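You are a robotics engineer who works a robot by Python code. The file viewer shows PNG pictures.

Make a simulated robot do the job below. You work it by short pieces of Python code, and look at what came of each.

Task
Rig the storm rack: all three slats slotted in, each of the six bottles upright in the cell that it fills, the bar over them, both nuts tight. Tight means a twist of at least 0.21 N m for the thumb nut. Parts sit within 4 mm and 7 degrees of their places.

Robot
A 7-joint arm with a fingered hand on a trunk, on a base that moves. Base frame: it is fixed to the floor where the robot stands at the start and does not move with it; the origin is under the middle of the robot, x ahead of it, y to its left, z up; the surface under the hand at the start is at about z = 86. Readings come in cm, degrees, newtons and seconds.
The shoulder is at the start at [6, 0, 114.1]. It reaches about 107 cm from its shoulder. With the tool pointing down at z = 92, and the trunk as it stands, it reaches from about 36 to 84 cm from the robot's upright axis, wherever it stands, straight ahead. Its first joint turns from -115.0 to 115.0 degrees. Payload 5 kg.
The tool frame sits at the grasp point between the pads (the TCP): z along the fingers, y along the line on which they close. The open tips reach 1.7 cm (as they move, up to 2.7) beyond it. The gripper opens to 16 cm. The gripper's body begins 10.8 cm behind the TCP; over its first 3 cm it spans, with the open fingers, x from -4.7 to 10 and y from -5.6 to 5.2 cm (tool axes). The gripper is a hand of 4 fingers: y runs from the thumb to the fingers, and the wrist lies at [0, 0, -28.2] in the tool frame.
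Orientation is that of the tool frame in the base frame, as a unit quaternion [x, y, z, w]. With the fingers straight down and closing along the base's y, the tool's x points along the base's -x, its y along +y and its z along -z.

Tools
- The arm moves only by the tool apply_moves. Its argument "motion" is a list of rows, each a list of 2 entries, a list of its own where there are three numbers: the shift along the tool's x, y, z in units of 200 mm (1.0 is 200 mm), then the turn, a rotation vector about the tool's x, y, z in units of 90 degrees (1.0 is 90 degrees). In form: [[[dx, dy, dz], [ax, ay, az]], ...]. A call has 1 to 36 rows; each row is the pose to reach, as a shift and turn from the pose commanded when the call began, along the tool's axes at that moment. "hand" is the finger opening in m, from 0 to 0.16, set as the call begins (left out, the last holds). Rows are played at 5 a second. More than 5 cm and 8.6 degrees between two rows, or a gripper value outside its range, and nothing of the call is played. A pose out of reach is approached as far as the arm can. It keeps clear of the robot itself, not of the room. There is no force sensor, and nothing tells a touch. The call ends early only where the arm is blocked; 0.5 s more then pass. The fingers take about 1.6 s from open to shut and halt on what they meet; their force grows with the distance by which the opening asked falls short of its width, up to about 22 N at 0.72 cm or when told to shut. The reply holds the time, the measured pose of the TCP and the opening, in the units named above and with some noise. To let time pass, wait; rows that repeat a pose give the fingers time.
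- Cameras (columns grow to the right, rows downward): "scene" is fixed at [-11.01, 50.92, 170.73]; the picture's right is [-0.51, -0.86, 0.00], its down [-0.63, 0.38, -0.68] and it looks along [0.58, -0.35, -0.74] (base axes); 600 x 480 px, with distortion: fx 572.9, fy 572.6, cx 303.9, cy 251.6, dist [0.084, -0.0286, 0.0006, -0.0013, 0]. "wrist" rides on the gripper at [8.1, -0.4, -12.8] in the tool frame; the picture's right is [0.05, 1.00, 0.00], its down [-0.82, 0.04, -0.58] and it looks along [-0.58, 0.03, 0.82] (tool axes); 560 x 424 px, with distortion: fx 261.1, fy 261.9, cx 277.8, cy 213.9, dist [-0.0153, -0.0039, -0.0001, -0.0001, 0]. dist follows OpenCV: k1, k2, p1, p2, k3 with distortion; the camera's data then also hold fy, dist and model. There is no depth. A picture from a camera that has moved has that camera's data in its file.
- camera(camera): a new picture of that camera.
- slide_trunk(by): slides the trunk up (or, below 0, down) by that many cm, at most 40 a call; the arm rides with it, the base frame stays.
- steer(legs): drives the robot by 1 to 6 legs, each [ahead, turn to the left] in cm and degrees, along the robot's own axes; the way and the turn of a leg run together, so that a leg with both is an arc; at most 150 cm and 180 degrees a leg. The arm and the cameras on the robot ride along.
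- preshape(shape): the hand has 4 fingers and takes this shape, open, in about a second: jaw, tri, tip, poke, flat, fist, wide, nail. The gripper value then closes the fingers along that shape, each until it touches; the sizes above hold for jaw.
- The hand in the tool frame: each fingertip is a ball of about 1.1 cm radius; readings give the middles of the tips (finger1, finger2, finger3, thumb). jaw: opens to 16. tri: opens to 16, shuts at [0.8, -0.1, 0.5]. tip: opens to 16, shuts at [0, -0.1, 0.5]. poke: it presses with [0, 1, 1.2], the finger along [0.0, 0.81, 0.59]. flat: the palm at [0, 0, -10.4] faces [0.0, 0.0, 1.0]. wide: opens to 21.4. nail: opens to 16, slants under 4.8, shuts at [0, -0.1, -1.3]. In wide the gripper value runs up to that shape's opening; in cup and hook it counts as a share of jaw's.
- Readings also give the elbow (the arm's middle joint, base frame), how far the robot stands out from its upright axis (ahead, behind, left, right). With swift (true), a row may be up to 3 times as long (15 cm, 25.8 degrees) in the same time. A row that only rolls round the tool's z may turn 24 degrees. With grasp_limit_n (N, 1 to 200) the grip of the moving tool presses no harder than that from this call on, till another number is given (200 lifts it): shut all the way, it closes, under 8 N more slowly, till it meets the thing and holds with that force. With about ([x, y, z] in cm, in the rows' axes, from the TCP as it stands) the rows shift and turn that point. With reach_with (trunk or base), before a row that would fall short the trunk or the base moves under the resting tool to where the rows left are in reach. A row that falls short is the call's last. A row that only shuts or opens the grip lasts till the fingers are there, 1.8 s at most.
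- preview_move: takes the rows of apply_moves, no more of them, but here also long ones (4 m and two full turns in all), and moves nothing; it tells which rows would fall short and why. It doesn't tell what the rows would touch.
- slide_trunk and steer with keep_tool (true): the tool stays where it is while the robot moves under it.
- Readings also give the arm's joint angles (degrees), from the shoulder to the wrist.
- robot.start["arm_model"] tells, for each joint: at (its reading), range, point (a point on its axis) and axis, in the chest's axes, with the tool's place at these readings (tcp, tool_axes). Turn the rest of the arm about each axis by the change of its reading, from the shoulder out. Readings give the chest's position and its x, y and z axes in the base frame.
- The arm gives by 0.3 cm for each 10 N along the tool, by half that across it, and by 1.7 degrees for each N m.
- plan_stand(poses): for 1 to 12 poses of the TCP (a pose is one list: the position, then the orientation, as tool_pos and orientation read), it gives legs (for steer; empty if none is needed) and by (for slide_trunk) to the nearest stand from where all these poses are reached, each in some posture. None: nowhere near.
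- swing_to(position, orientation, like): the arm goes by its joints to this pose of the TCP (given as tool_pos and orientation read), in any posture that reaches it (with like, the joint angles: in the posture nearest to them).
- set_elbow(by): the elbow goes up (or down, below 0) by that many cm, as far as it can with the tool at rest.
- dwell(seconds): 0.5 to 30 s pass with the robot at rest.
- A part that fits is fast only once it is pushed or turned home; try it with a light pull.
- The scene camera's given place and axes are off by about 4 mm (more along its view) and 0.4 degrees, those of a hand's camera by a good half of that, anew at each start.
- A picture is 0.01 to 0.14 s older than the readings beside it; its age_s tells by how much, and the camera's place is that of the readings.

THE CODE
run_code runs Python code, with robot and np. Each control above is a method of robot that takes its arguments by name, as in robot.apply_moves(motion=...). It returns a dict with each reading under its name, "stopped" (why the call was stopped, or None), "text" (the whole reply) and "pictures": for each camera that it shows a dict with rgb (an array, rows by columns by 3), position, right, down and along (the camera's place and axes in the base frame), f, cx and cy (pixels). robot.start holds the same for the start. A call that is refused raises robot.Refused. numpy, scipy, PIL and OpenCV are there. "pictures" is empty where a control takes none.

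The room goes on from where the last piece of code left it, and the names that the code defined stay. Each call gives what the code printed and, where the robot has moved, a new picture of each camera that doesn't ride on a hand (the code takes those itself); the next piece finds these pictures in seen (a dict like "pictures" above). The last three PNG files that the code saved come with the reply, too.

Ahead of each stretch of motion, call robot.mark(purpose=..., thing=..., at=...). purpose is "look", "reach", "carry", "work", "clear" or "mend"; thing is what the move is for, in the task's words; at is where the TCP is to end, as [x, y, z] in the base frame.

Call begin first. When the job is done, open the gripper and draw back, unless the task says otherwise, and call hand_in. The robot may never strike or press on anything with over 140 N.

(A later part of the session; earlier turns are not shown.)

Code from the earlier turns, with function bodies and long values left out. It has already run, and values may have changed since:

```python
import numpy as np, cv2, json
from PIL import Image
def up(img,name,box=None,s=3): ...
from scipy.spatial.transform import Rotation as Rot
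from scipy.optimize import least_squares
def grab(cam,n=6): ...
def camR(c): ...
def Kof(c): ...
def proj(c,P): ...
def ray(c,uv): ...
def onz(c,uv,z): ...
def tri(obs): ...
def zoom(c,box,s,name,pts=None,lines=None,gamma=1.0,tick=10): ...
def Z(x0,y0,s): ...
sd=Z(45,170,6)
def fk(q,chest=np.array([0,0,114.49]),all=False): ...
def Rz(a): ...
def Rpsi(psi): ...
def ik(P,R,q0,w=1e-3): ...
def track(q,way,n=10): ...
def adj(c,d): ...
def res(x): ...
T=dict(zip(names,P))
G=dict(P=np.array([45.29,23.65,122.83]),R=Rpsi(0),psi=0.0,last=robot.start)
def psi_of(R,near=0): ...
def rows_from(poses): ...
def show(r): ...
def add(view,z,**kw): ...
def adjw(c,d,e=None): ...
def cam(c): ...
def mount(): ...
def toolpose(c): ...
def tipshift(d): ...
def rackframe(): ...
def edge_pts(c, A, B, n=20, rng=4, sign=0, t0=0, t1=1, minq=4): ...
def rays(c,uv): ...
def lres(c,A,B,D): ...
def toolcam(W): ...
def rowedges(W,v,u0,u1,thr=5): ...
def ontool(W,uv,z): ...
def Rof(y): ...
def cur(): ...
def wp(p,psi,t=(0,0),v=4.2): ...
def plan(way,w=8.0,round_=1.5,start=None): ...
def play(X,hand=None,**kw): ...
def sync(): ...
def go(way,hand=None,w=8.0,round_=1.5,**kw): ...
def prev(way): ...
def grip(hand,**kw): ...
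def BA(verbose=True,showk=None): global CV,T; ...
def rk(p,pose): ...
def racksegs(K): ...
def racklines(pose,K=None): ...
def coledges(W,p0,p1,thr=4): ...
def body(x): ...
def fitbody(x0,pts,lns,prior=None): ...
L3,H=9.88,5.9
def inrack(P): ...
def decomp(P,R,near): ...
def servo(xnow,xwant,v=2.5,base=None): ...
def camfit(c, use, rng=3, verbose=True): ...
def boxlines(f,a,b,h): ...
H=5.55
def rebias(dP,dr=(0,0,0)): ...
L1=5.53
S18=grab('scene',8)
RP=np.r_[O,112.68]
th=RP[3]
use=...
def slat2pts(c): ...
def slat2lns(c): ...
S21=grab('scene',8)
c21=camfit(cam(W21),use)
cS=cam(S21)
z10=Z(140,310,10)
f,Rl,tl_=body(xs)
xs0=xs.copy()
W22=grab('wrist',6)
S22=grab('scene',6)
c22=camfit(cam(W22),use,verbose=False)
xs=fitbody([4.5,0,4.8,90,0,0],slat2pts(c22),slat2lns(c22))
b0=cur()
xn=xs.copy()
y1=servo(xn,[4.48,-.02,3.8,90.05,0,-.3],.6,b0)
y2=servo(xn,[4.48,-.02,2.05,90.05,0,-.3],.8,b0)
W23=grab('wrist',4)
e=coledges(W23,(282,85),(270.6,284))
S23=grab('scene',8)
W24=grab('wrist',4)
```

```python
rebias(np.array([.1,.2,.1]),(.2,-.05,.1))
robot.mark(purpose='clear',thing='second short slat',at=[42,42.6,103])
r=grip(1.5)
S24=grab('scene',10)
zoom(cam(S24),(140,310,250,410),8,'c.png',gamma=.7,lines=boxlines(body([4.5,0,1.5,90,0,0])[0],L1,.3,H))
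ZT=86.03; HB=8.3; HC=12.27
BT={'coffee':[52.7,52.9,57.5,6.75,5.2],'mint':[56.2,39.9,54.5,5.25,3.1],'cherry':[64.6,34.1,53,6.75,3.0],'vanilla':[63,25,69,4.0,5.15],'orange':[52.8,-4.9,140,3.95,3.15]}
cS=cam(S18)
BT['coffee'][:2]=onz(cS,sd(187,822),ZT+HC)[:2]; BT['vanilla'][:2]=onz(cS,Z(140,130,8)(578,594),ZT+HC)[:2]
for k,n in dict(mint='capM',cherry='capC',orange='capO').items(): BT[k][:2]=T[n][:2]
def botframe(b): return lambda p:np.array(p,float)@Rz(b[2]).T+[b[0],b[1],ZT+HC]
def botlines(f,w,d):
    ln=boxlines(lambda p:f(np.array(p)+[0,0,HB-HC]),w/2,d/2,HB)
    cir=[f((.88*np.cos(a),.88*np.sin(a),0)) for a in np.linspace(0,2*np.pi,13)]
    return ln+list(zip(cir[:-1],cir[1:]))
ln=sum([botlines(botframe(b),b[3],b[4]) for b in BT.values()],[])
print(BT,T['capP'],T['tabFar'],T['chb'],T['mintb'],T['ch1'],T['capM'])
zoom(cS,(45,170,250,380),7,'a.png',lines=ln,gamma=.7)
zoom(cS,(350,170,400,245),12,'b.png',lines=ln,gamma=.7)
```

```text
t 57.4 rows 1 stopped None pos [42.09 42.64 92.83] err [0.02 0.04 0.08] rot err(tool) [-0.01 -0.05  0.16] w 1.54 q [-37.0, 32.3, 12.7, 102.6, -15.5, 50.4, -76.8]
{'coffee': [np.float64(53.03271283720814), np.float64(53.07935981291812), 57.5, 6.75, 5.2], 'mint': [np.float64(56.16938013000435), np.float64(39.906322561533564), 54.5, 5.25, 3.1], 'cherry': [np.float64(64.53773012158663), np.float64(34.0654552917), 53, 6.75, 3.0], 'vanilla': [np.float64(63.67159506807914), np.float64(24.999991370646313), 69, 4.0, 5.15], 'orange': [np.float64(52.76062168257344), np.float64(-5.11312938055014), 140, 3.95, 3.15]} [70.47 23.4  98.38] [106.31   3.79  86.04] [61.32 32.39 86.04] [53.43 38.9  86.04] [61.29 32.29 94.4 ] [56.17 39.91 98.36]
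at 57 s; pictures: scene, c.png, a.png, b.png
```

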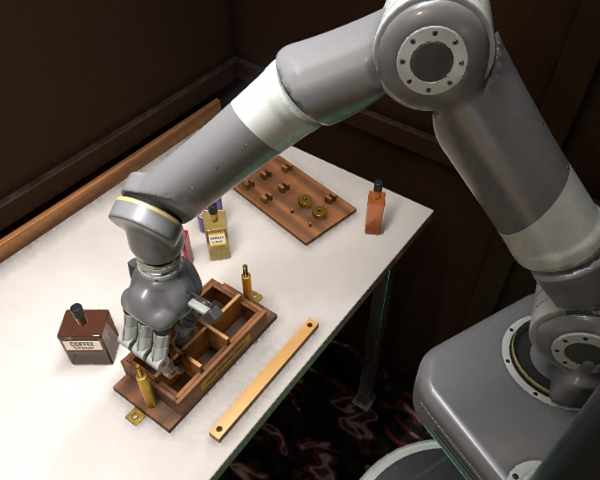

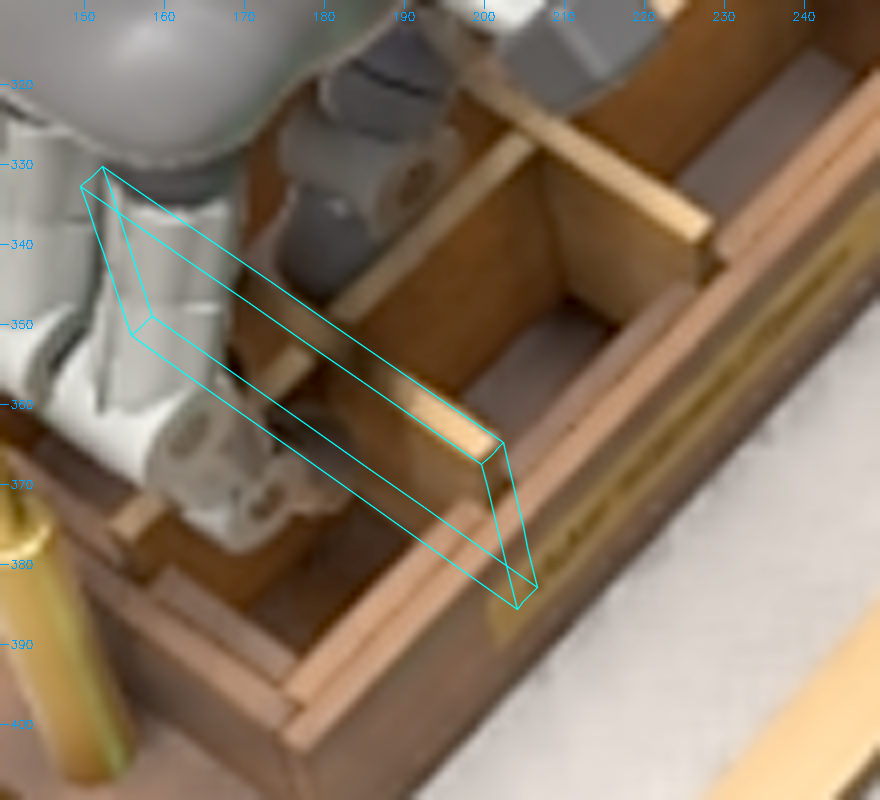

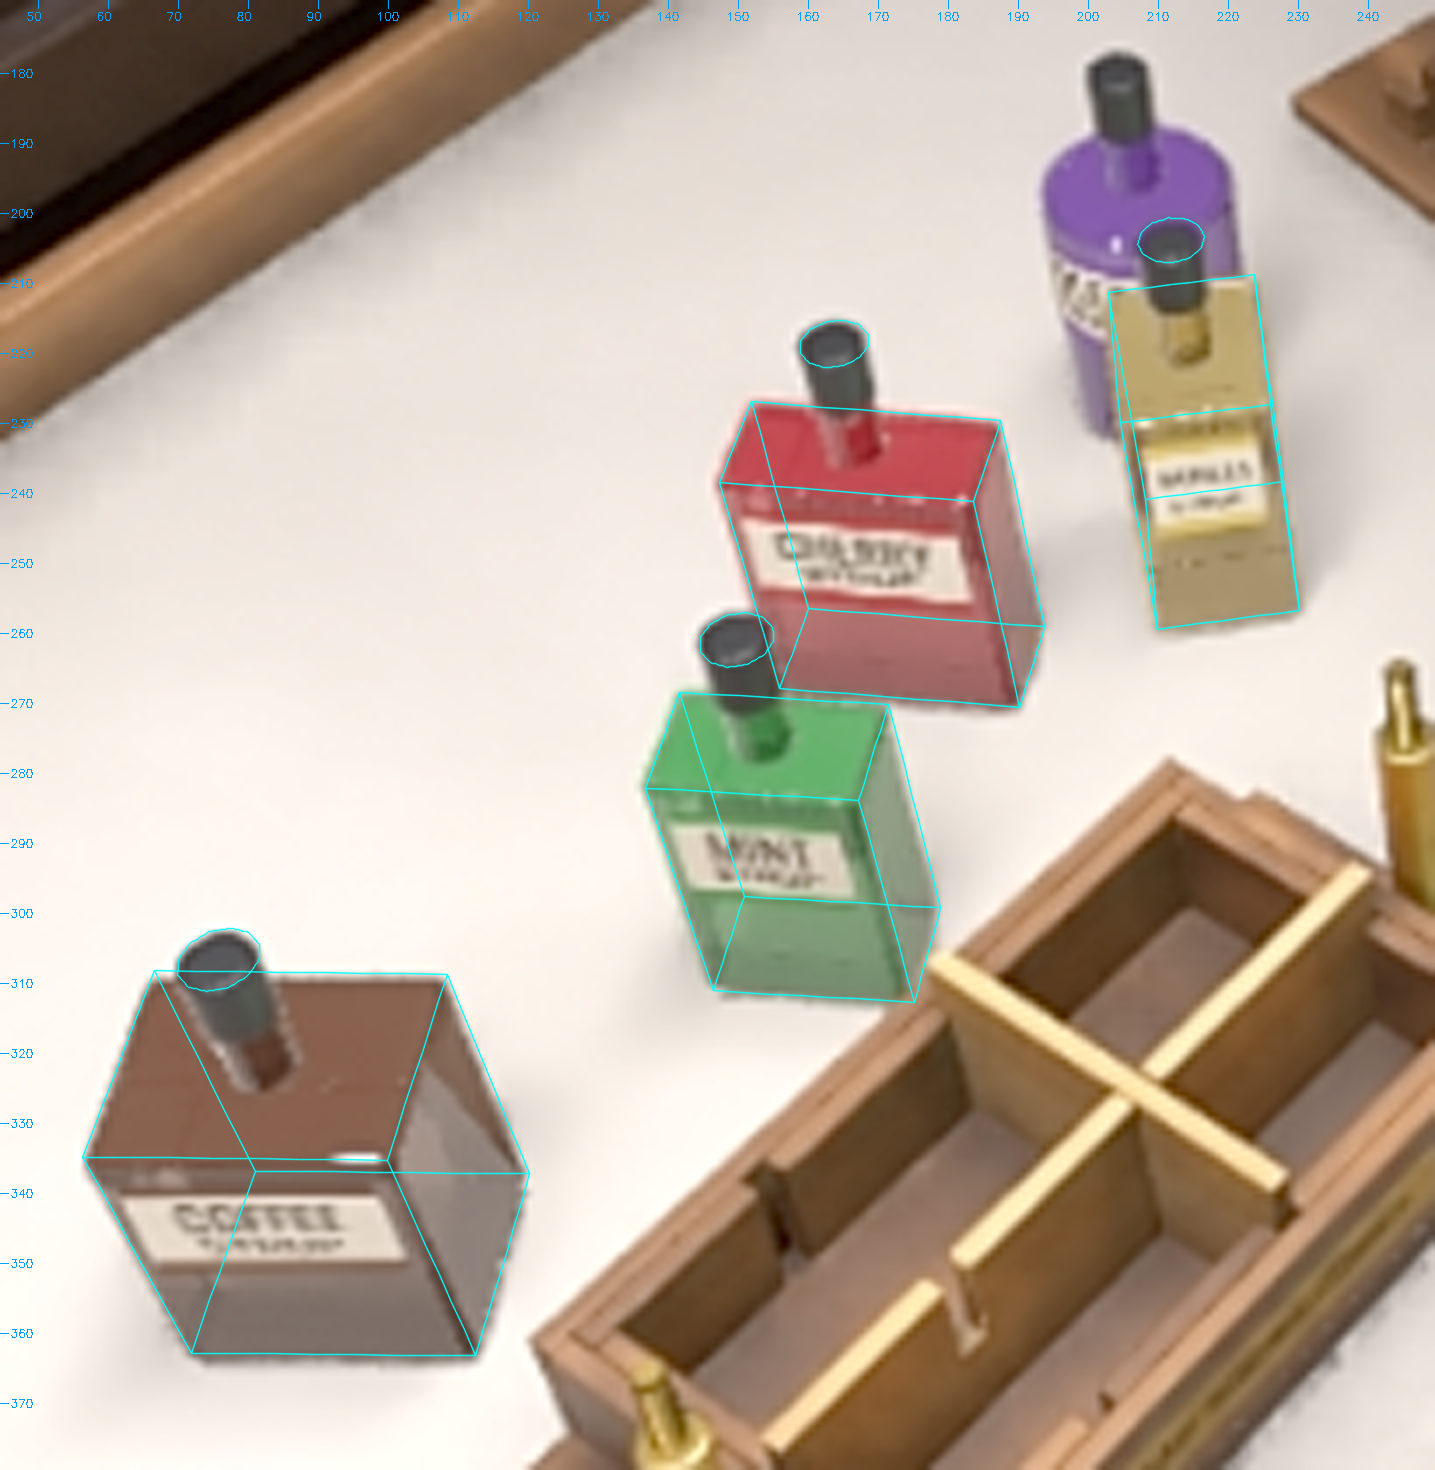

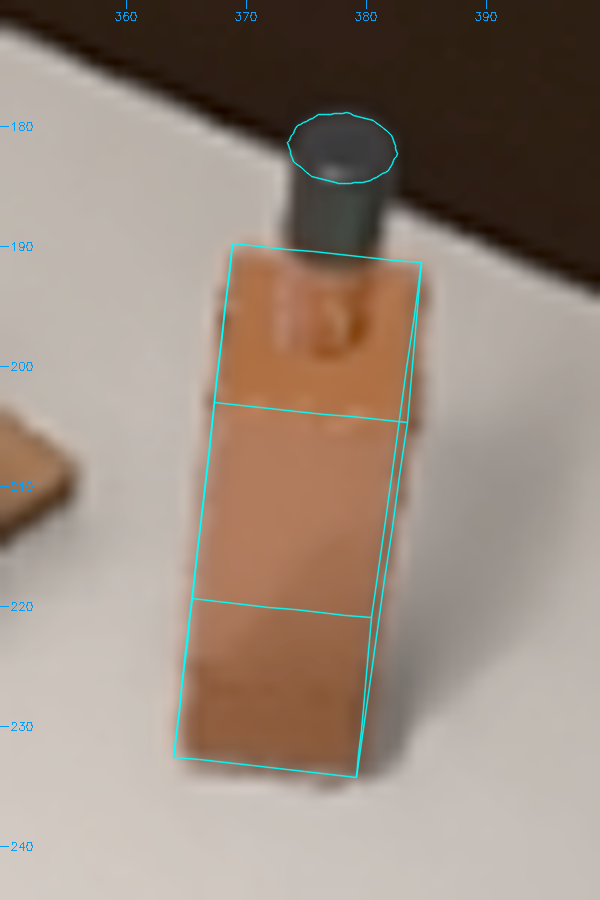

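```python
BT['coffee'][:2]=[52.95,53.0]
b=BT['coffee']; PSP=67.7; ps=PSP-(th-b[2])
robot.mark(purpose='reach',thing='coffee bottle',at=[round(b[0],1),round(b[1],1),97.8])
x,y=G['P'][:2]
way=[wp((x,y,96),G['psi'],G['t'],2),wp((x,y,104),G['psi'],G['t']),wp((b[0],b[1],104.5),ps,(-3,0),3.5)]
r=go(way,round_=2.0)
r=robot.preshape(shape='tip'); print(r['text']); G['last']=r
W25=grab('wrist',6); S25=grab('scene',6)
zoom(cam(W25),(0,0,560,424),2.5,'a.png',gamma=.7,tick=20,lines=botlines(botframe(b),b[3],b[4]))
zoom(S25,(0,150,220,400),5,'b.png',gamma=.7)
```

```text
t 59.9 rows 10 stopped None pos [ 53.08  52.97 104.31] err [ 0.13 -0.03 -0.19] rot err(tool) [ 0.01 -0.13  0.18] w 1.55 q [-43.7, 46.7, 7.3, 57.5, -28.9, 88.2, -78.9]
time: 60.8
tool_pos: [53.08, 52.89, 104.36]
orientation: [-0.108, 0.994, 0.027, 0.0]
width: 15.99
shape: tip
fingertips: [[2.97, 12.18, -1.05], [0.02, 8.92, 0.65], [-3.05, 11.5, -0.7], [0.02, -8.82, 0.55]]
joint angles: [-43.6, 46.6, 7.4, 57.7, -28.8, 87.9, -78.8]
elbow: [27.81, 21.91, 137.85]
trunk travel left (down, up): [-75.0, 24.0]
robot x, y, heading: [-0.02, -0.11, 0.0]
stands out: [59.4, 30.2, 66.3, 34.5]
chest position: [0.08, -0.04, 114.39]
chest axes: [[1.0, 0.0, -0.0001], [0.0, 1.0, -0.0003], [0.0001, 0.0003, 1.0]]
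at 61 s; pictures: scene, a.png, b.png
```

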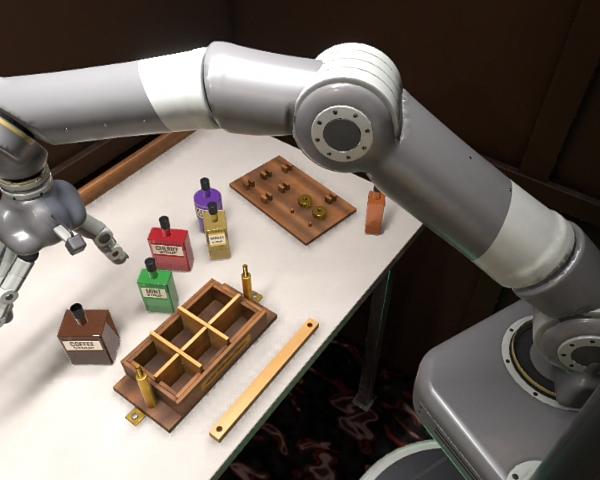

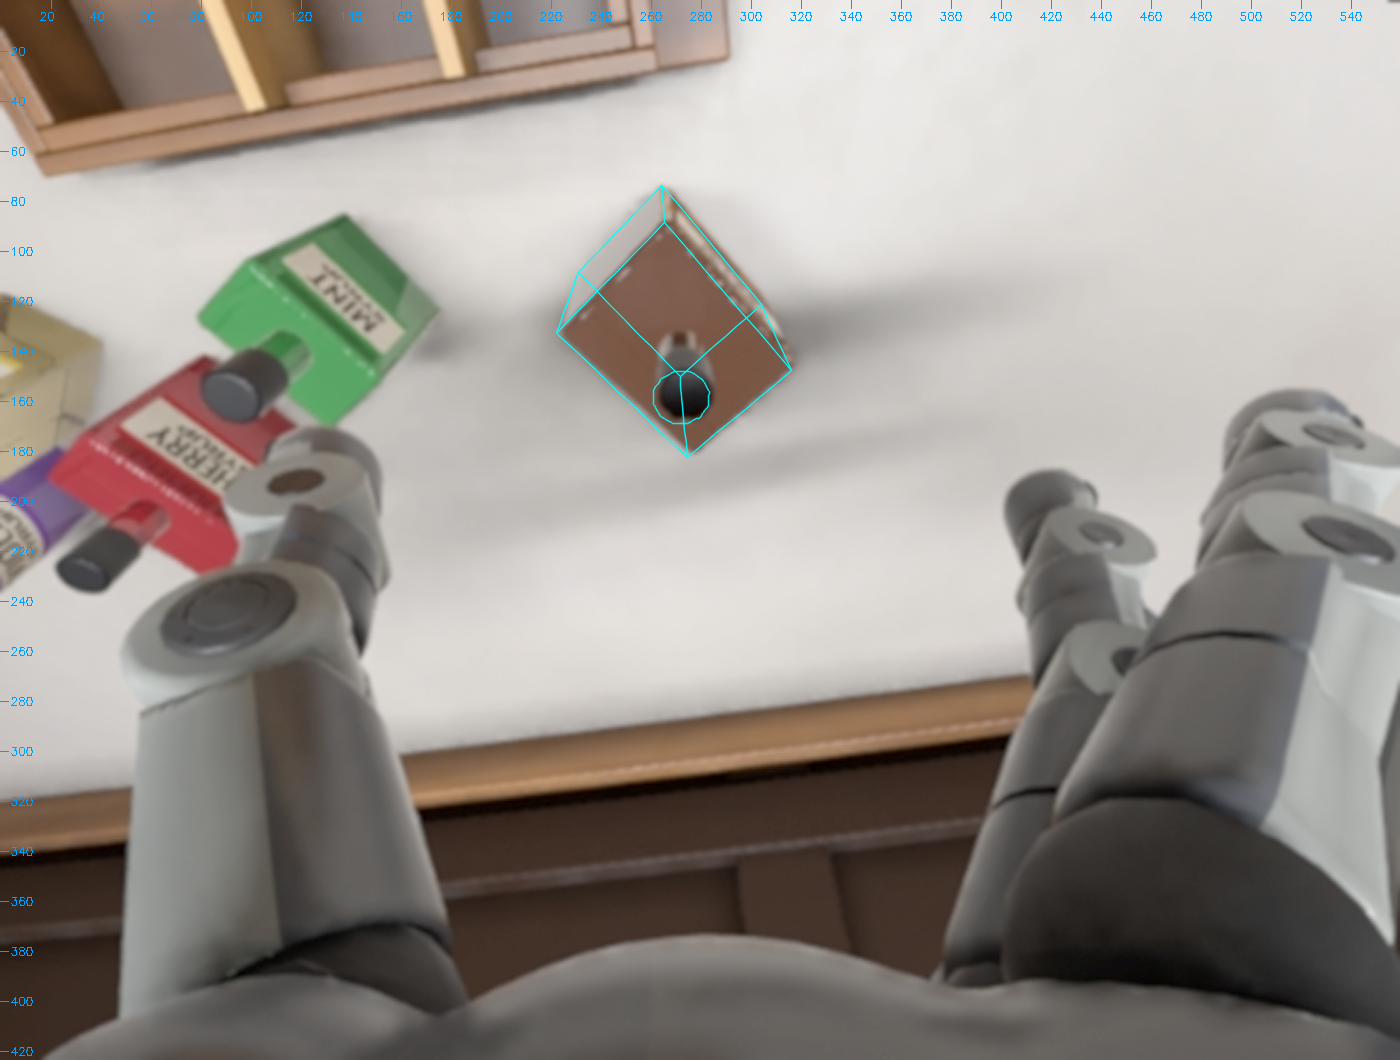

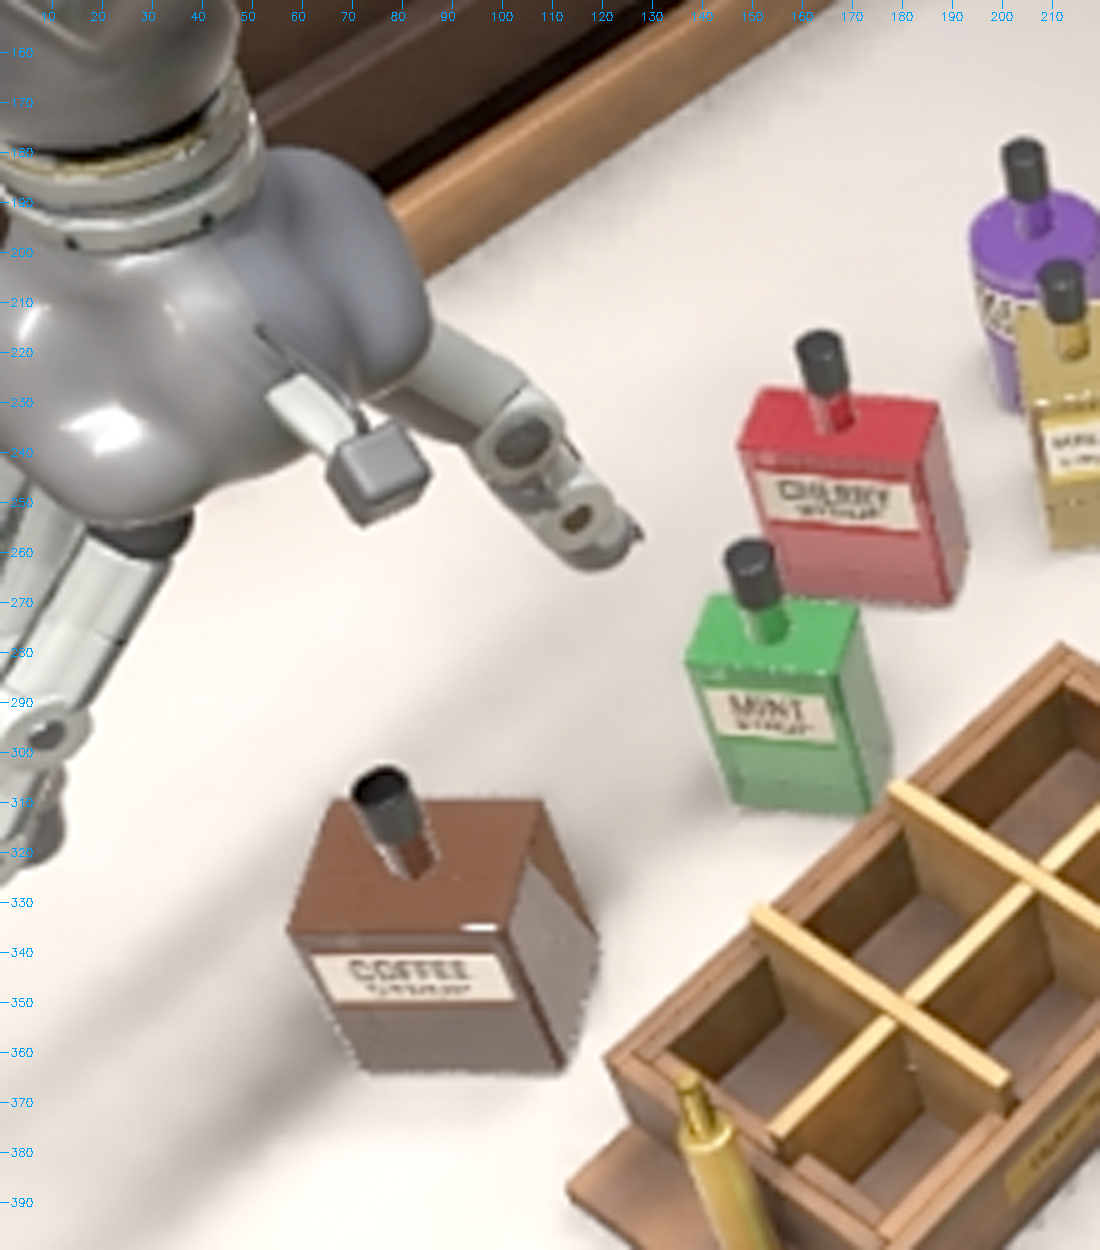

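```python
HC=12.32; HB=8.33
def bot_edges(c,f,w,d,top=True):
    # visible box edges (local coordinates, origin at the cap's top)
    z1,z0=HB-HC,-HC; C=np.array([(-w/2,-d/2),(w/2,-d/2),(w/2,d/2),(-w/2,d/2)]); E=[]; vis=[]
    for i in range(4):
        m=(C[i]+C[(i+1)%4])/2; p=f((*m,z1)); n=f((*(m*2),z1))-p; vis.append(n@(c['position']-p)/np.linalg.norm(n)/np.linalg.norm(c['position']-p))
    for i in range(4):
        a,b=C[i],C[(i+1)%4]
        if top or vis[i]<0: E.append(('t%d'%i,(*a,z1),(*b,z1)))
        if vis[i]>0: E.append(('b%d'%i,(*a,z0),(*b,z0)))
        if (vis[i]>0)!=(vis[i-1]>0): E.append(('v%d'%i,(*a,z1),(*a,z0)))
    return E
def botbody(x):
    Rl=Rot.from_euler('ZYX',x[3:6],degrees=True).as_matrix(); t=np.array(x[:3]); return (lambda p:np.array(p,float)@Rl.T+t),Rl,t
def botfit(views,x0,w,d,sig,rngs=(4,2.5,1.5),name=None,skip=(),extra=None):
    # views: (camera, mask function or None, weight px); x: cap top xyz, yaw, pitch, roll (base frame)
    x=np.r_[x0,0.]; x0=np.array(x0,float)
    for rng in rngs:
        f=botbody(x)[0]; D=[]
        for j,(c,ok,wt) in enumerate(views):
            for k,A,B in bot_edges(c,f,w,d):
                if (j,k) in skip: continue
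                ln=np.linalg.norm(np.diff(proj(c,f([A,B])),axis=0))
                uv=edge_pts(c,f(A),f(B),int(np.clip(ln/4,3,12)),rng*(.6 if c['f']>400 else 1),0,.12,.88,3.5)
                if ok is not None and len(uv): uv=uv[[ok(p) for p in uv]]
                if len(uv): D.append((j,k,c,np.array(A),np.array(B),uv,rays(c,uv),wt))
        def res(x):
            f=botbody(x)[0]; s=np.array([1+x[6]/w,1+x[6]/d,1])
            return np.concatenate([(x[:6]-x0)/sig,[x[6]/.08]]+[lres(c,f(A*s),f(B*s),dd)/wt for j,k,c,A,B,uv,dd,wt in D]+([extra(f)] if extra else []))
        s=least_squares(res,x,loss='cauchy' if rng<3 else 'soft_l1'); x=s.x
    sd_=np.sqrt(np.diag(np.linalg.inv(s.jac.T@s.jac))); i=7; out=[]
    for j,k,c,A,B,uv,dd,wt in D: e=s.fun[i:i+len(uv)]*wt; i+=len(uv); out.append('%d%s:%d %.1f/%.1f'%(j,k,len(uv),np.median(e),e.std()))
    print('bottle',x,'sd',sd_[:6]); print('  ',' | '.join(out))
    if name:
        f=botbody(x)[0]; ims=[]
        for j,(c,ok,wt) in enumerate(views):
            ln=[(f(A),f(B)) for k,A,B in bot_edges(c,f,w,d)]; cir=[f((.85*np.cos(a),.85*np.sin(a),0)) for a in np.linspace(0,2*np.pi,13)]; ln+=list(zip(cir[:-1],cir[1:]))
            uv=proj(c,np.array(ln).reshape(-1,3)); m=(uv.min(0)+uv.max(0))/2; h=int((uv.max(0)-uv.min(0)).max()/2+22)
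            x0_,y0_=max(0,int(m[0])-h),max(0,int(m[1])-h); sc_=max(3,int(800/(2*h)))
            zoom(c,(x0_,y0_,x0_+2*h,y0_+2*h),sc_,'t.png',lines=ln+(name[1] if isinstance(name,tuple) else []),gamma=.7); ims.append(Image.open('t.png').copy())
        im=Image.new('RGB',(sum(i.width for i in ims),max(i.height for i in ims))); o=0
        for i in ims: im.paste(i,(o,0)); o+=i.width
        import os; os.remove('t.png'); im.save(name[0] if isinstance(name,tuple) else name)
    return x[:6]
def bot0(b): return [b[0],b[1],ZT+HC,b[2],0,0]
xb=botfit([(cam(W25),None,.5)],bot0(b),b[3],b[4],np.array([.5,.5,.03,3,.05,.05]),name='a.png')
xb2=botfit([(cam(S25),None,.4)],bot0(b),b[3],b[4],np.array([.5,.5,.03,3,.05,.05]),name='b.png')
print(toolpose(W25)[0],G['last']['tool_pos'],G['P'])
```

```text
bottle [52.81 53.18 98.35 58.66  1.2  -0.03  0.09] sd [0.02 0.02 0.03 0.31 0.18 0.08]
   0t0:12 0.1/0.1 | 0v0:6 1.0/1.1 | 0t1:12 -0.0/0.3 | 0t2:11 0.9/0.5 | 0b2:12 -0.2/0.1 | 0v2:7 -0.6/0.8 | 0t3:12 0.0/0.1 | 0b3:12 -0.1/0.4
bottle [52.78 53.14 98.35 60.02  0.   -0.01  0.02] sd [0.05 0.04 0.03 0.86 0.05 0.05]
   0t0:10 0.1/0.4 | 0v0:7 0.2/0.1 | 0t1:7 0.4/0.1 | 0t2:11 0.2/0.2 | 0b2:10 -0.0/0.4 | 0v2:8 -0.4/0.2 | 0t3:5 0.3/0.5 | 0b3:6 0.4/0.3
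[ 53.12  53.03 104.36] [53.08, 52.89, 104.36] [ 52.95  53.   104.5 ]
at 61 s; pictures: a.png, b.png
```

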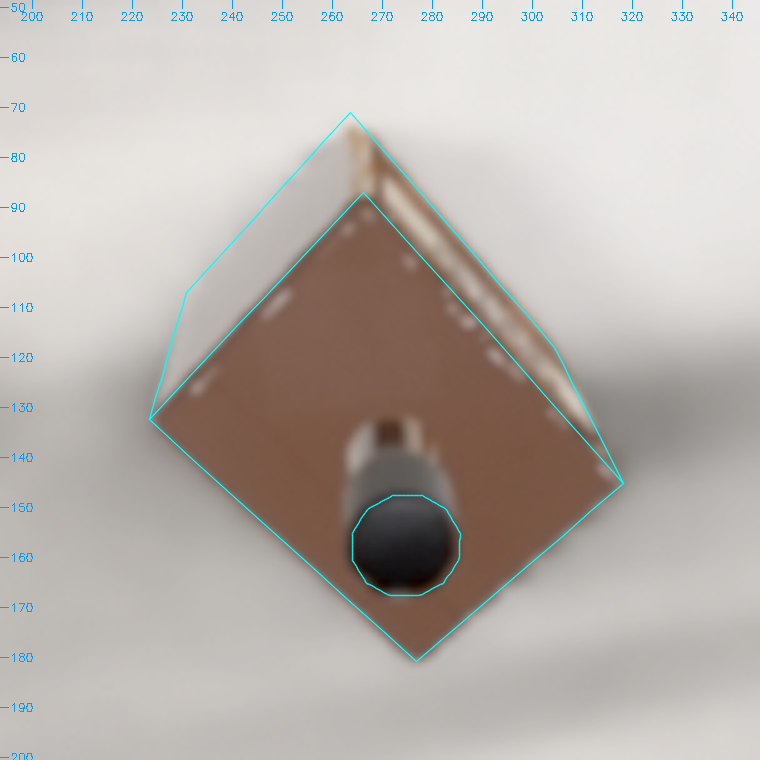

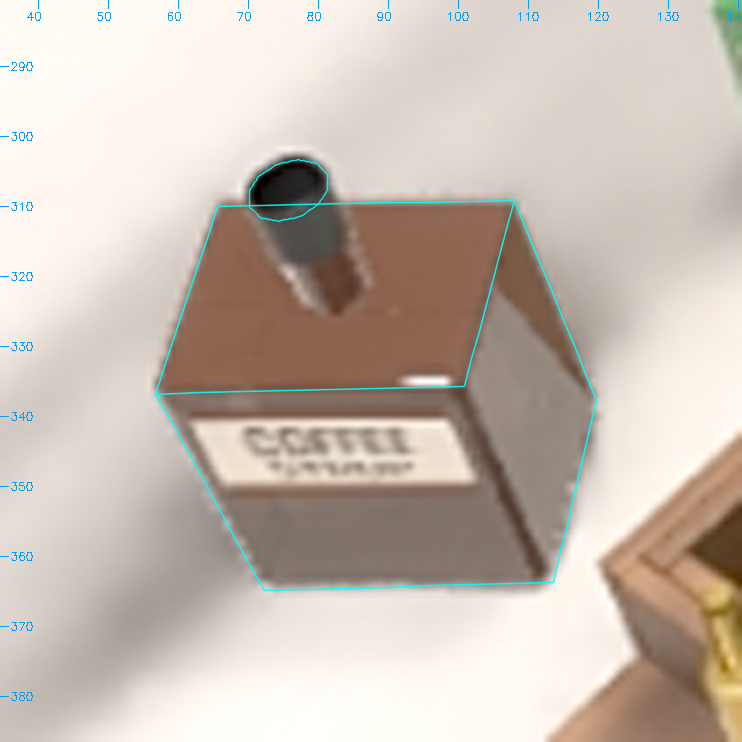

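```python
def botfit(views,x0,w,d,sig,rngs=(4,2.5,1.5),name=None,skip=(),extra=None,more=[]):
    x=np.r_[x0,0.]; x0=np.array(x0,float)
    for rng in rngs:
        f=botbody(x)[0]; D=[]
        for j,(c,ok,wt) in enumerate(views):
            for k,A,B in bot_edges(c,f,w,d):
                if (j,k) in skip: continue
                ln=np.linalg.norm(np.diff(proj(c,f([A,B])),axis=0))
                uv=edge_pts(c,f(A),f(B),int(np.clip(ln/4,3,12)),rng*(.6 if c['f']>400 else 1),0,.12,.88,3.5)
                if ok is not None and len(uv): uv=uv[[bool(ok(p)) for p in uv]]
                if len(uv): D.append((j,k,c,np.array(A),np.array(B),uv,rays(c,uv),wt*(1.6 if k[0]=='v' else 1)))
        rob=lambda r:r/(1+r*r/2)**.35
        def raw(x):
            f=botbody(x)[0]; s=np.array([1+x[6]/w,1+x[6]/d,1]); return [lres(c,f(A*s),f(B*s),dd) for j,k,c,A,B,uv,dd,wt in D]
        def res(x): return np.concatenate([(x[:6]-x0)/sig,[x[6]/.08]]+[rob(e/q[-1]) for e,q in zip(raw(x),D)]+([extra(botbody(x)[0])] if extra else []))
        s=least_squares(res,x); x=s.x
    sd_=np.sqrt(np.diag(np.linalg.inv(s.jac.T@s.jac)))
    print('bottle',x,'sd',sd_[:6]); print('  ',' | '.join('%d%s:%d %.1f/%.1f'%(q[0],q[1],len(e),np.median(e),e.std()) for e,q in zip(raw(x),D)))
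    if name:
        f=botbody(x)[0]; ims=[]
        for j,(c,ok,wt) in enumerate(views):
            ln=[(f(A),f(B)) for k,A,B in bot_edges(c,f,w,d)]; cir=[f((.85*np.cos(a),.85*np.sin(a),0)) for a in np.linspace(0,2*np.pi,13)]; ln+=list(zip(cir[:-1],cir[1:]))
            uv=proj(c,np.array(ln).reshape(-1,3)); m=(uv.min(0)+uv.max(0))/2; h=int((uv.max(0)-uv.min(0)).max()/2+25)
            x0_,y0_=max(0,int(m[0])-h),max(0,int(m[1])-h); sc_=max(3,int(850/(2*h)))
            zoom(c,(x0_,y0_,x0_+2*h,y0_+2*h),sc_,'t.png',lines=ln+more,gamma=.7); ims.append(Image.open('t.png').copy())
        im=Image.new('RGB',(sum(i.width for i in ims),max(i.height for i in ims))); o=0
        for i in ims: im.paste(i,(o,0)); o+=i.width
        import os; os.remove('t.png'); im.save(name)
    return x[:6]
SIG0=np.array([.5,.5,.03,3,.05,.05])
xb=botfit([(cam(W25),None,.5)],bot0(b),b[3],b[4],SIG0)
def over(Wv,cap,psi,t,off=(.12,.08,-.4),v=1.5):
    # commanded pose that puts the cap's top (as seen in Wv) at 'off' in the tool frame
    Pt,Rt=toolpose(Wv); R=Rof(np.r_[0,0,0,psi,t]); return wp(np.array(cap)-R@np.array(off)-(Pt-G['P']),psi,t,v)
y2=over(W25,xb[:3],ps,(-3,0)); y1=y2.copy(); y1[2]+=3; y1[6]=1.0
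r=go([y1,y2],hand=3.0); print(r['fingertips'])
W26=grab('wrist',6); S26=grab('scene',6)
zoom(cam(W26),(150,60,420,290),5,'a.png',gamma=.7,lines=botlines(botbody(xb)[0],b[3],b[4]))
zoom(S26,(0,220,160,380),7,'b.png',gamma=.7)
```

```text
bottle [52.77 53.09 98.35 58.74  0.04 -0.01  0.07] sd [0.02 0.01 0.03 0.3  0.05 0.05]
   0t0:12 0.1/0.1 | 0v0:3 0.6/0.2 | 0t1:12 -0.0/0.3 | 0t2:10 0.9/0.5 | 0b2:12 -0.1/0.1 | 0v2:6 -0.9/0.7 | 0t3:12 -0.3/0.1 | 0b3:12 0.8/0.3
t 62.7 rows 7 stopped None pos [52.73 52.82 97.93] err [ 0.   -0.21 -0.17] rot err(tool) [-0.05 -0.2   0.08] w 5.04 q [-43.1, 48.8, 8.1, 63.4, -26.1, 78.1, -74.5]
[[3.0, 12.48, -1.54], [-0.03, 2.66, 0.6], [-2.97, 12.55, -1.54], [-0.08, -4.66, 0.46]]
at 63 s; pictures: scene, a.png, b.png
```

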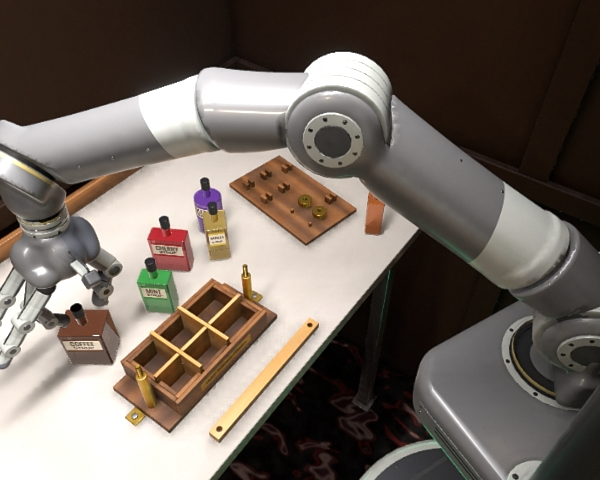

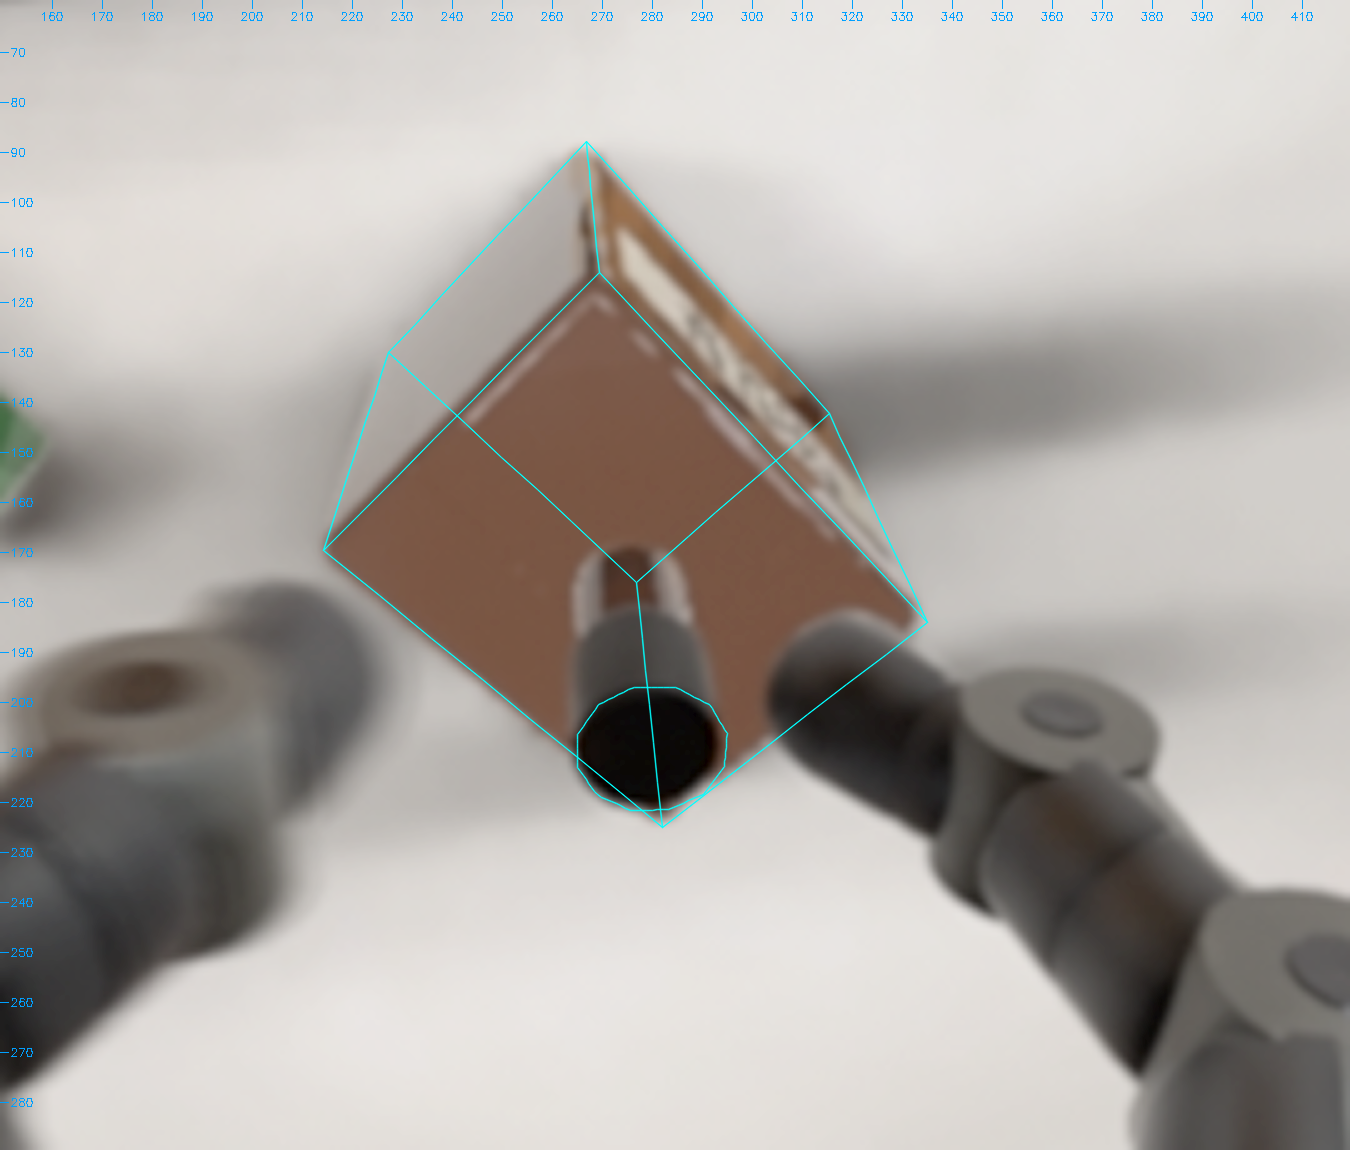

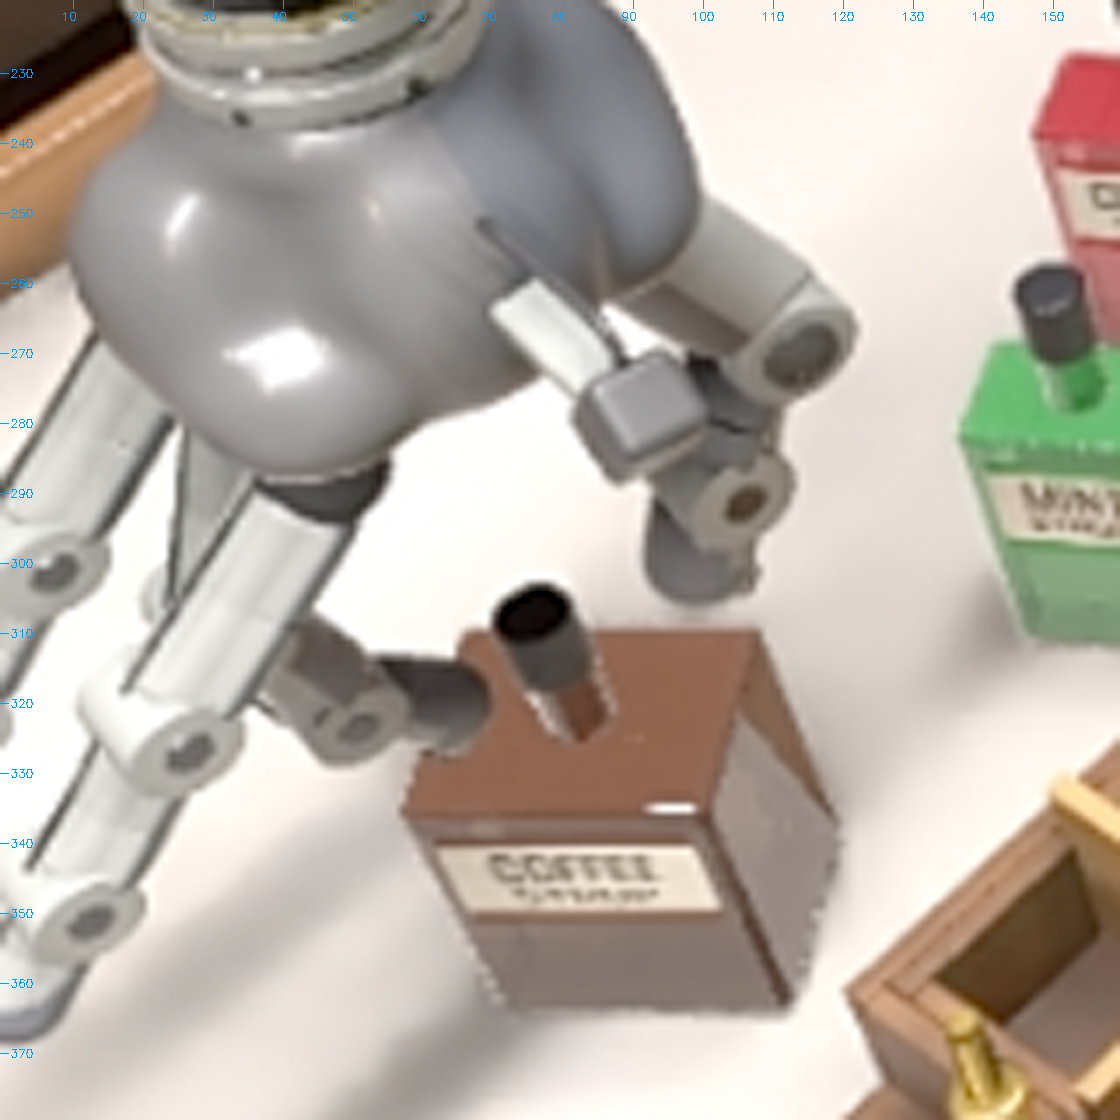

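```python
W26=grab('wrist',4)
ct=toolcam(W26); Pt,Rt=toolpose(W26); print('cap in tool',onz(ct,(278.8,209.3),-.42))
zoom(W26,(150,60,420,290),4,'a.png',gamma=.7)
r=grip(0); print(r['fingertips'])
W27=grab('wrist',6); S27=grab('scene',6)
zoom(cam(W27),(150,60,420,290),4,'b.png',gamma=.7,lines=botlines(botbody(xb)[0],b[3],b[4]))
zoom(cam(S27),(0,220,160,380),6,'c.png',gamma=.7,lines=botlines(botbody(xb)[0],b[3],b[4]))
```

```text
cap in tool [-0.07  0.2  -0.42]
t 65.6 rows 1 stopped None pos [52.71 52.9  97.93] err [-0.02 -0.13 -0.16] rot err(tool) [-0.19 -0.1   0.03] w 1.45 q [-43.0, 48.7, 8.2, 63.6, -26.0, 77.9, -74.6]
[[2.91, 10.31, 0.13], [0.03, 1.8, 0.57], [-2.91, 10.27, 0.16], [0.01, -1.79, 0.3]]
at 66 s; pictures: scene, a.png, b.png, c.png
```

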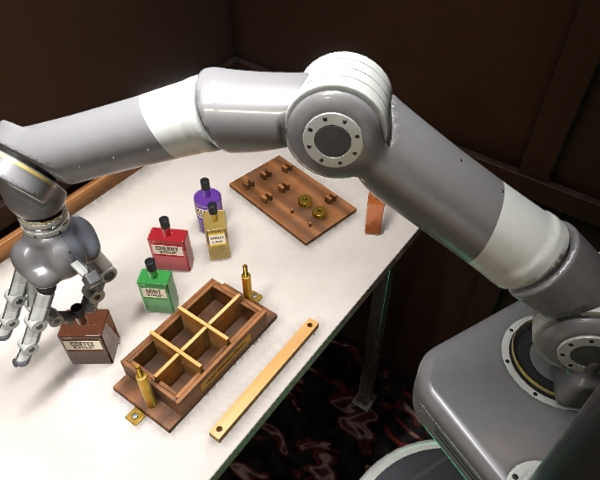

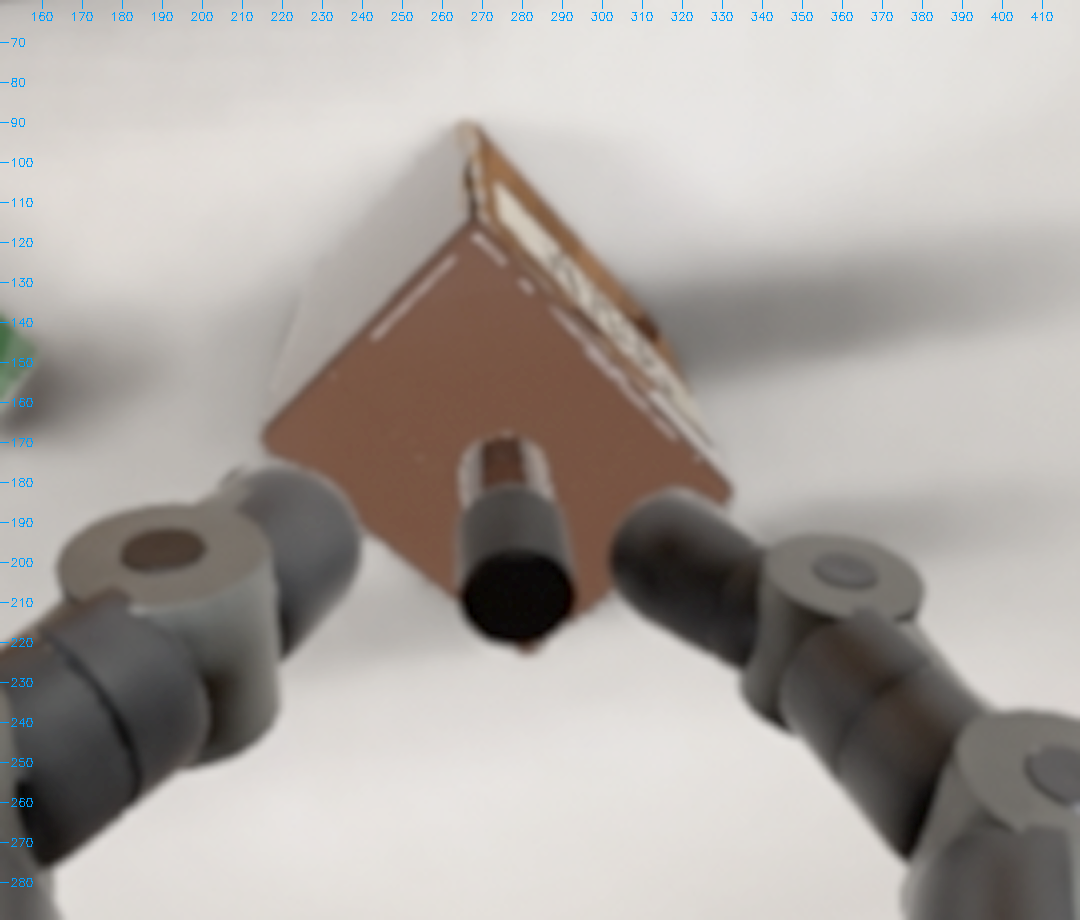

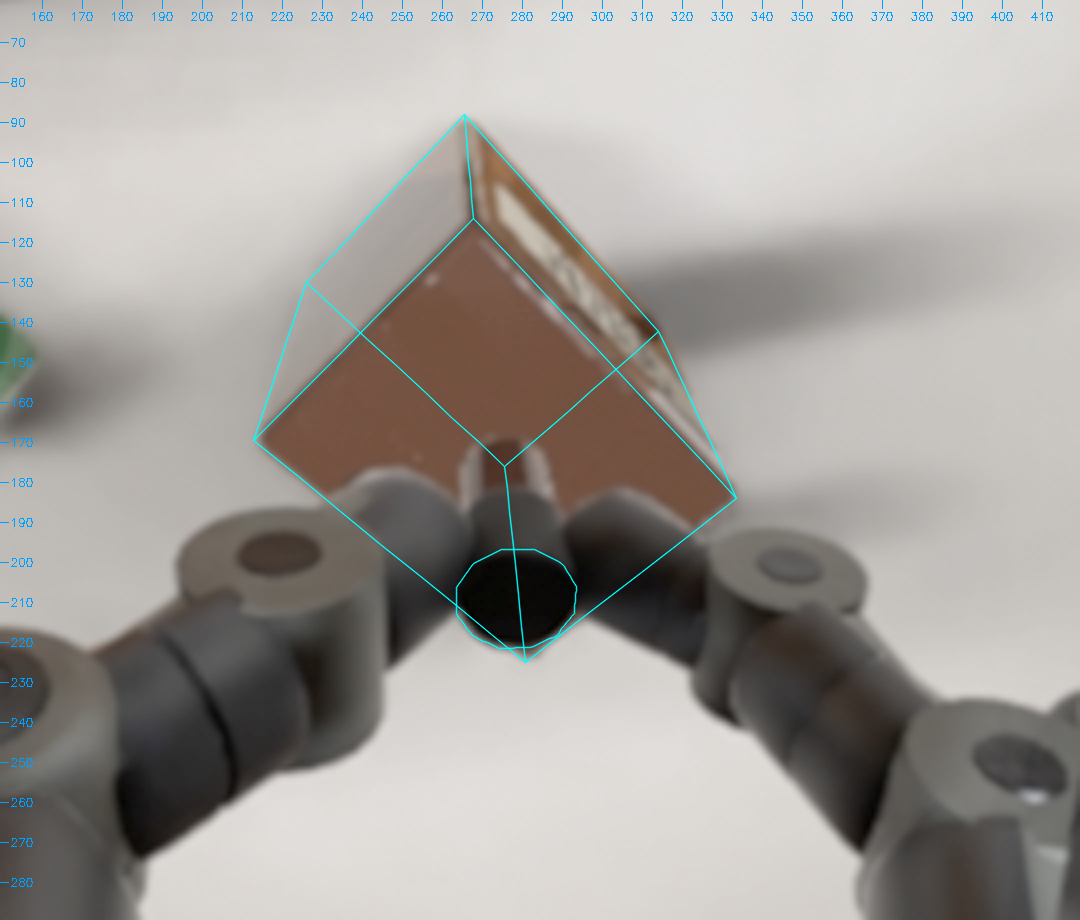

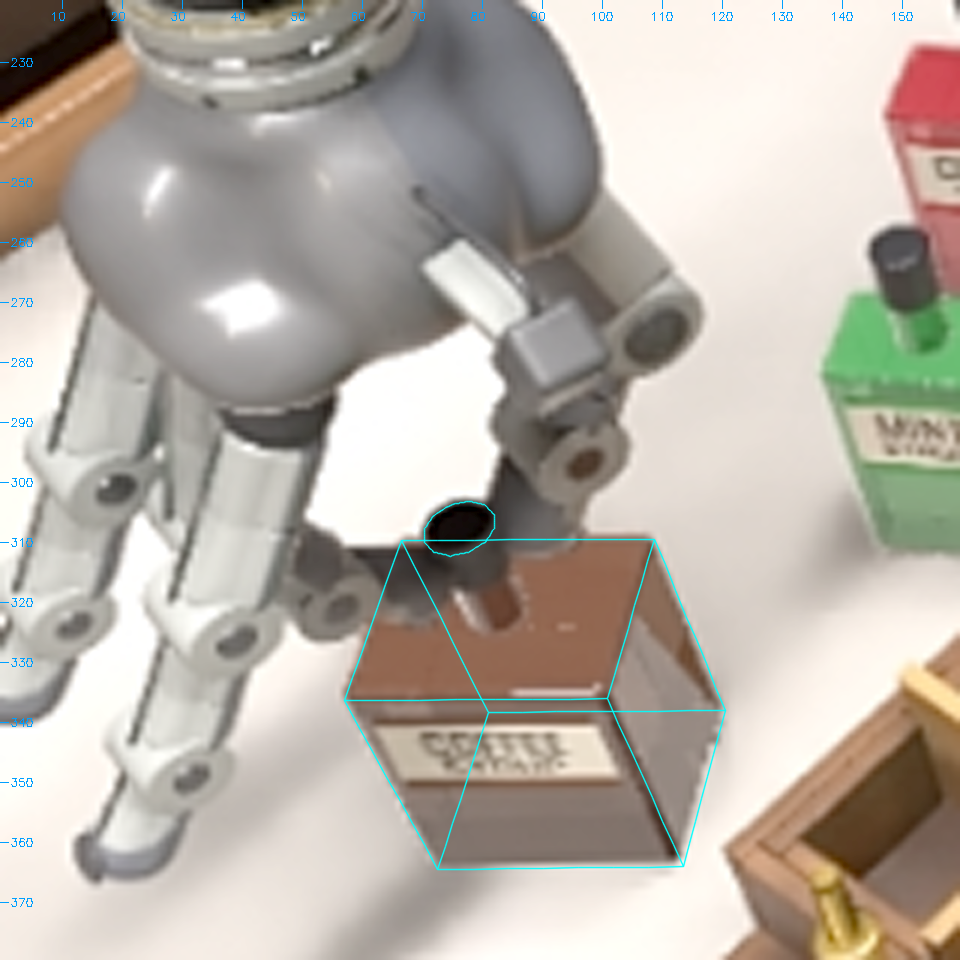

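```python
U=[(-9.36-2.09)/2,(-1.49+4.21)/2,(4.81+9.36)/2]; VV=[(-4.98+.76)/2,(1.36+4.98)/2]
CELL={'coffee':(U[0],VV[0]),'violet':(U[1],VV[0]),'vanilla':(U[2],VV[0]),'cherry':(U[0],VV[1]),'mint':(U[1],VV[1]),'orange':(U[2],VV[1])}
ZF=RP[2]-4.05; ZS=RP[2]+1.5
def bservo(xnow,xwant,v=2.5,base=None):
    _,R1,t1=botbody(xnow); _,R2,t2=botbody(xwant); D=R2@R1.T
    b_=cur() if base is None else base
    y=decomp(D@(b_[:3]-t1)+t2,D@Rof(b_),b_[3]+xwant[3]-xnow[3]); return np.r_[y,v]
def cellpose(n,zb,du=0,dv=0,yaw=None):
    p=rk((CELL[n][0]+du,CELL[n][1]+dv),RP); return np.r_[p[:2],zb+HC,th if yaw is None else yaw,0,0]
def follow(x,b0,b1):
    # where a held body goes when the commanded pose goes from b0 to b1
    _,R1,t1=botbody(x); D=Rof(b1)@Rof(b0).T; e=Rot.from_matrix(D@R1).as_euler('ZYX',degrees=True)
    return np.r_[D@(t1-b0[:3])+b1[:3],e]
def gridlines():
    ln=racklines(RP)
    for x,L in (([0,1.06,1.5,0,0,0],L3),([-1.79,0,1.5,90,0,0],L1),([4.51,0,1.5,90,0,0],L1)):
        f=body(x)[0]; ln+=[(f((-L,s,0)),f((L,s,0))) for s in(-.3,.3)]
    return ln
def carry(n,x,zc,zb=None,via=[]):
    b0=cur(); xw=cellpose(n,ZS+1.0 if zb is None else zb); yend=bservo(x,xw,1.8,b0)
    yfin=bservo(x,cellpose(n,ZF),1,b0); robot.mark(purpose='carry',thing=n+' bottle',at=yfin[:3].round(1).tolist())
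    y1=np.r_[b0,1.5]; y1[2]+=1.5; y2=np.r_[b0,3.8]; y2[2]=zc; y3=yend.copy(); y3[2]=zc; y3[6]=3.6
    r=go([y1,y2]+via+[y3,yend],w=7,round_=2.4); return follow(x,b0,cur())
xh=carry('coffee',xb,108.7)
W28=grab('wrist',8); S28=grab('scene',8)
zoom(cam(W28),(100,0,460,300),4,'a.png',gamma=.7,lines=botlines(botbody(xh)[0],b[3],b[4])+gridlines())
zoom(cam(S28),(130,190,290,350),7,'b.png',gamma=.7,lines=botlines(botbody(xh)[0],b[3],b[4]))
```

```text
t 69.1 rows 16 stopped None pos [ 47.86  33.42 105.35] err [ 0.21 -0.19 -0.25] rot err(tool) [-0.09 -0.1   0.07] w 1.42 q [-21.9, 22.4, 19.1, 97.3, -25.5, 74.0, -135.0]
at 69 s; pictures: scene, a.png, b.png
```

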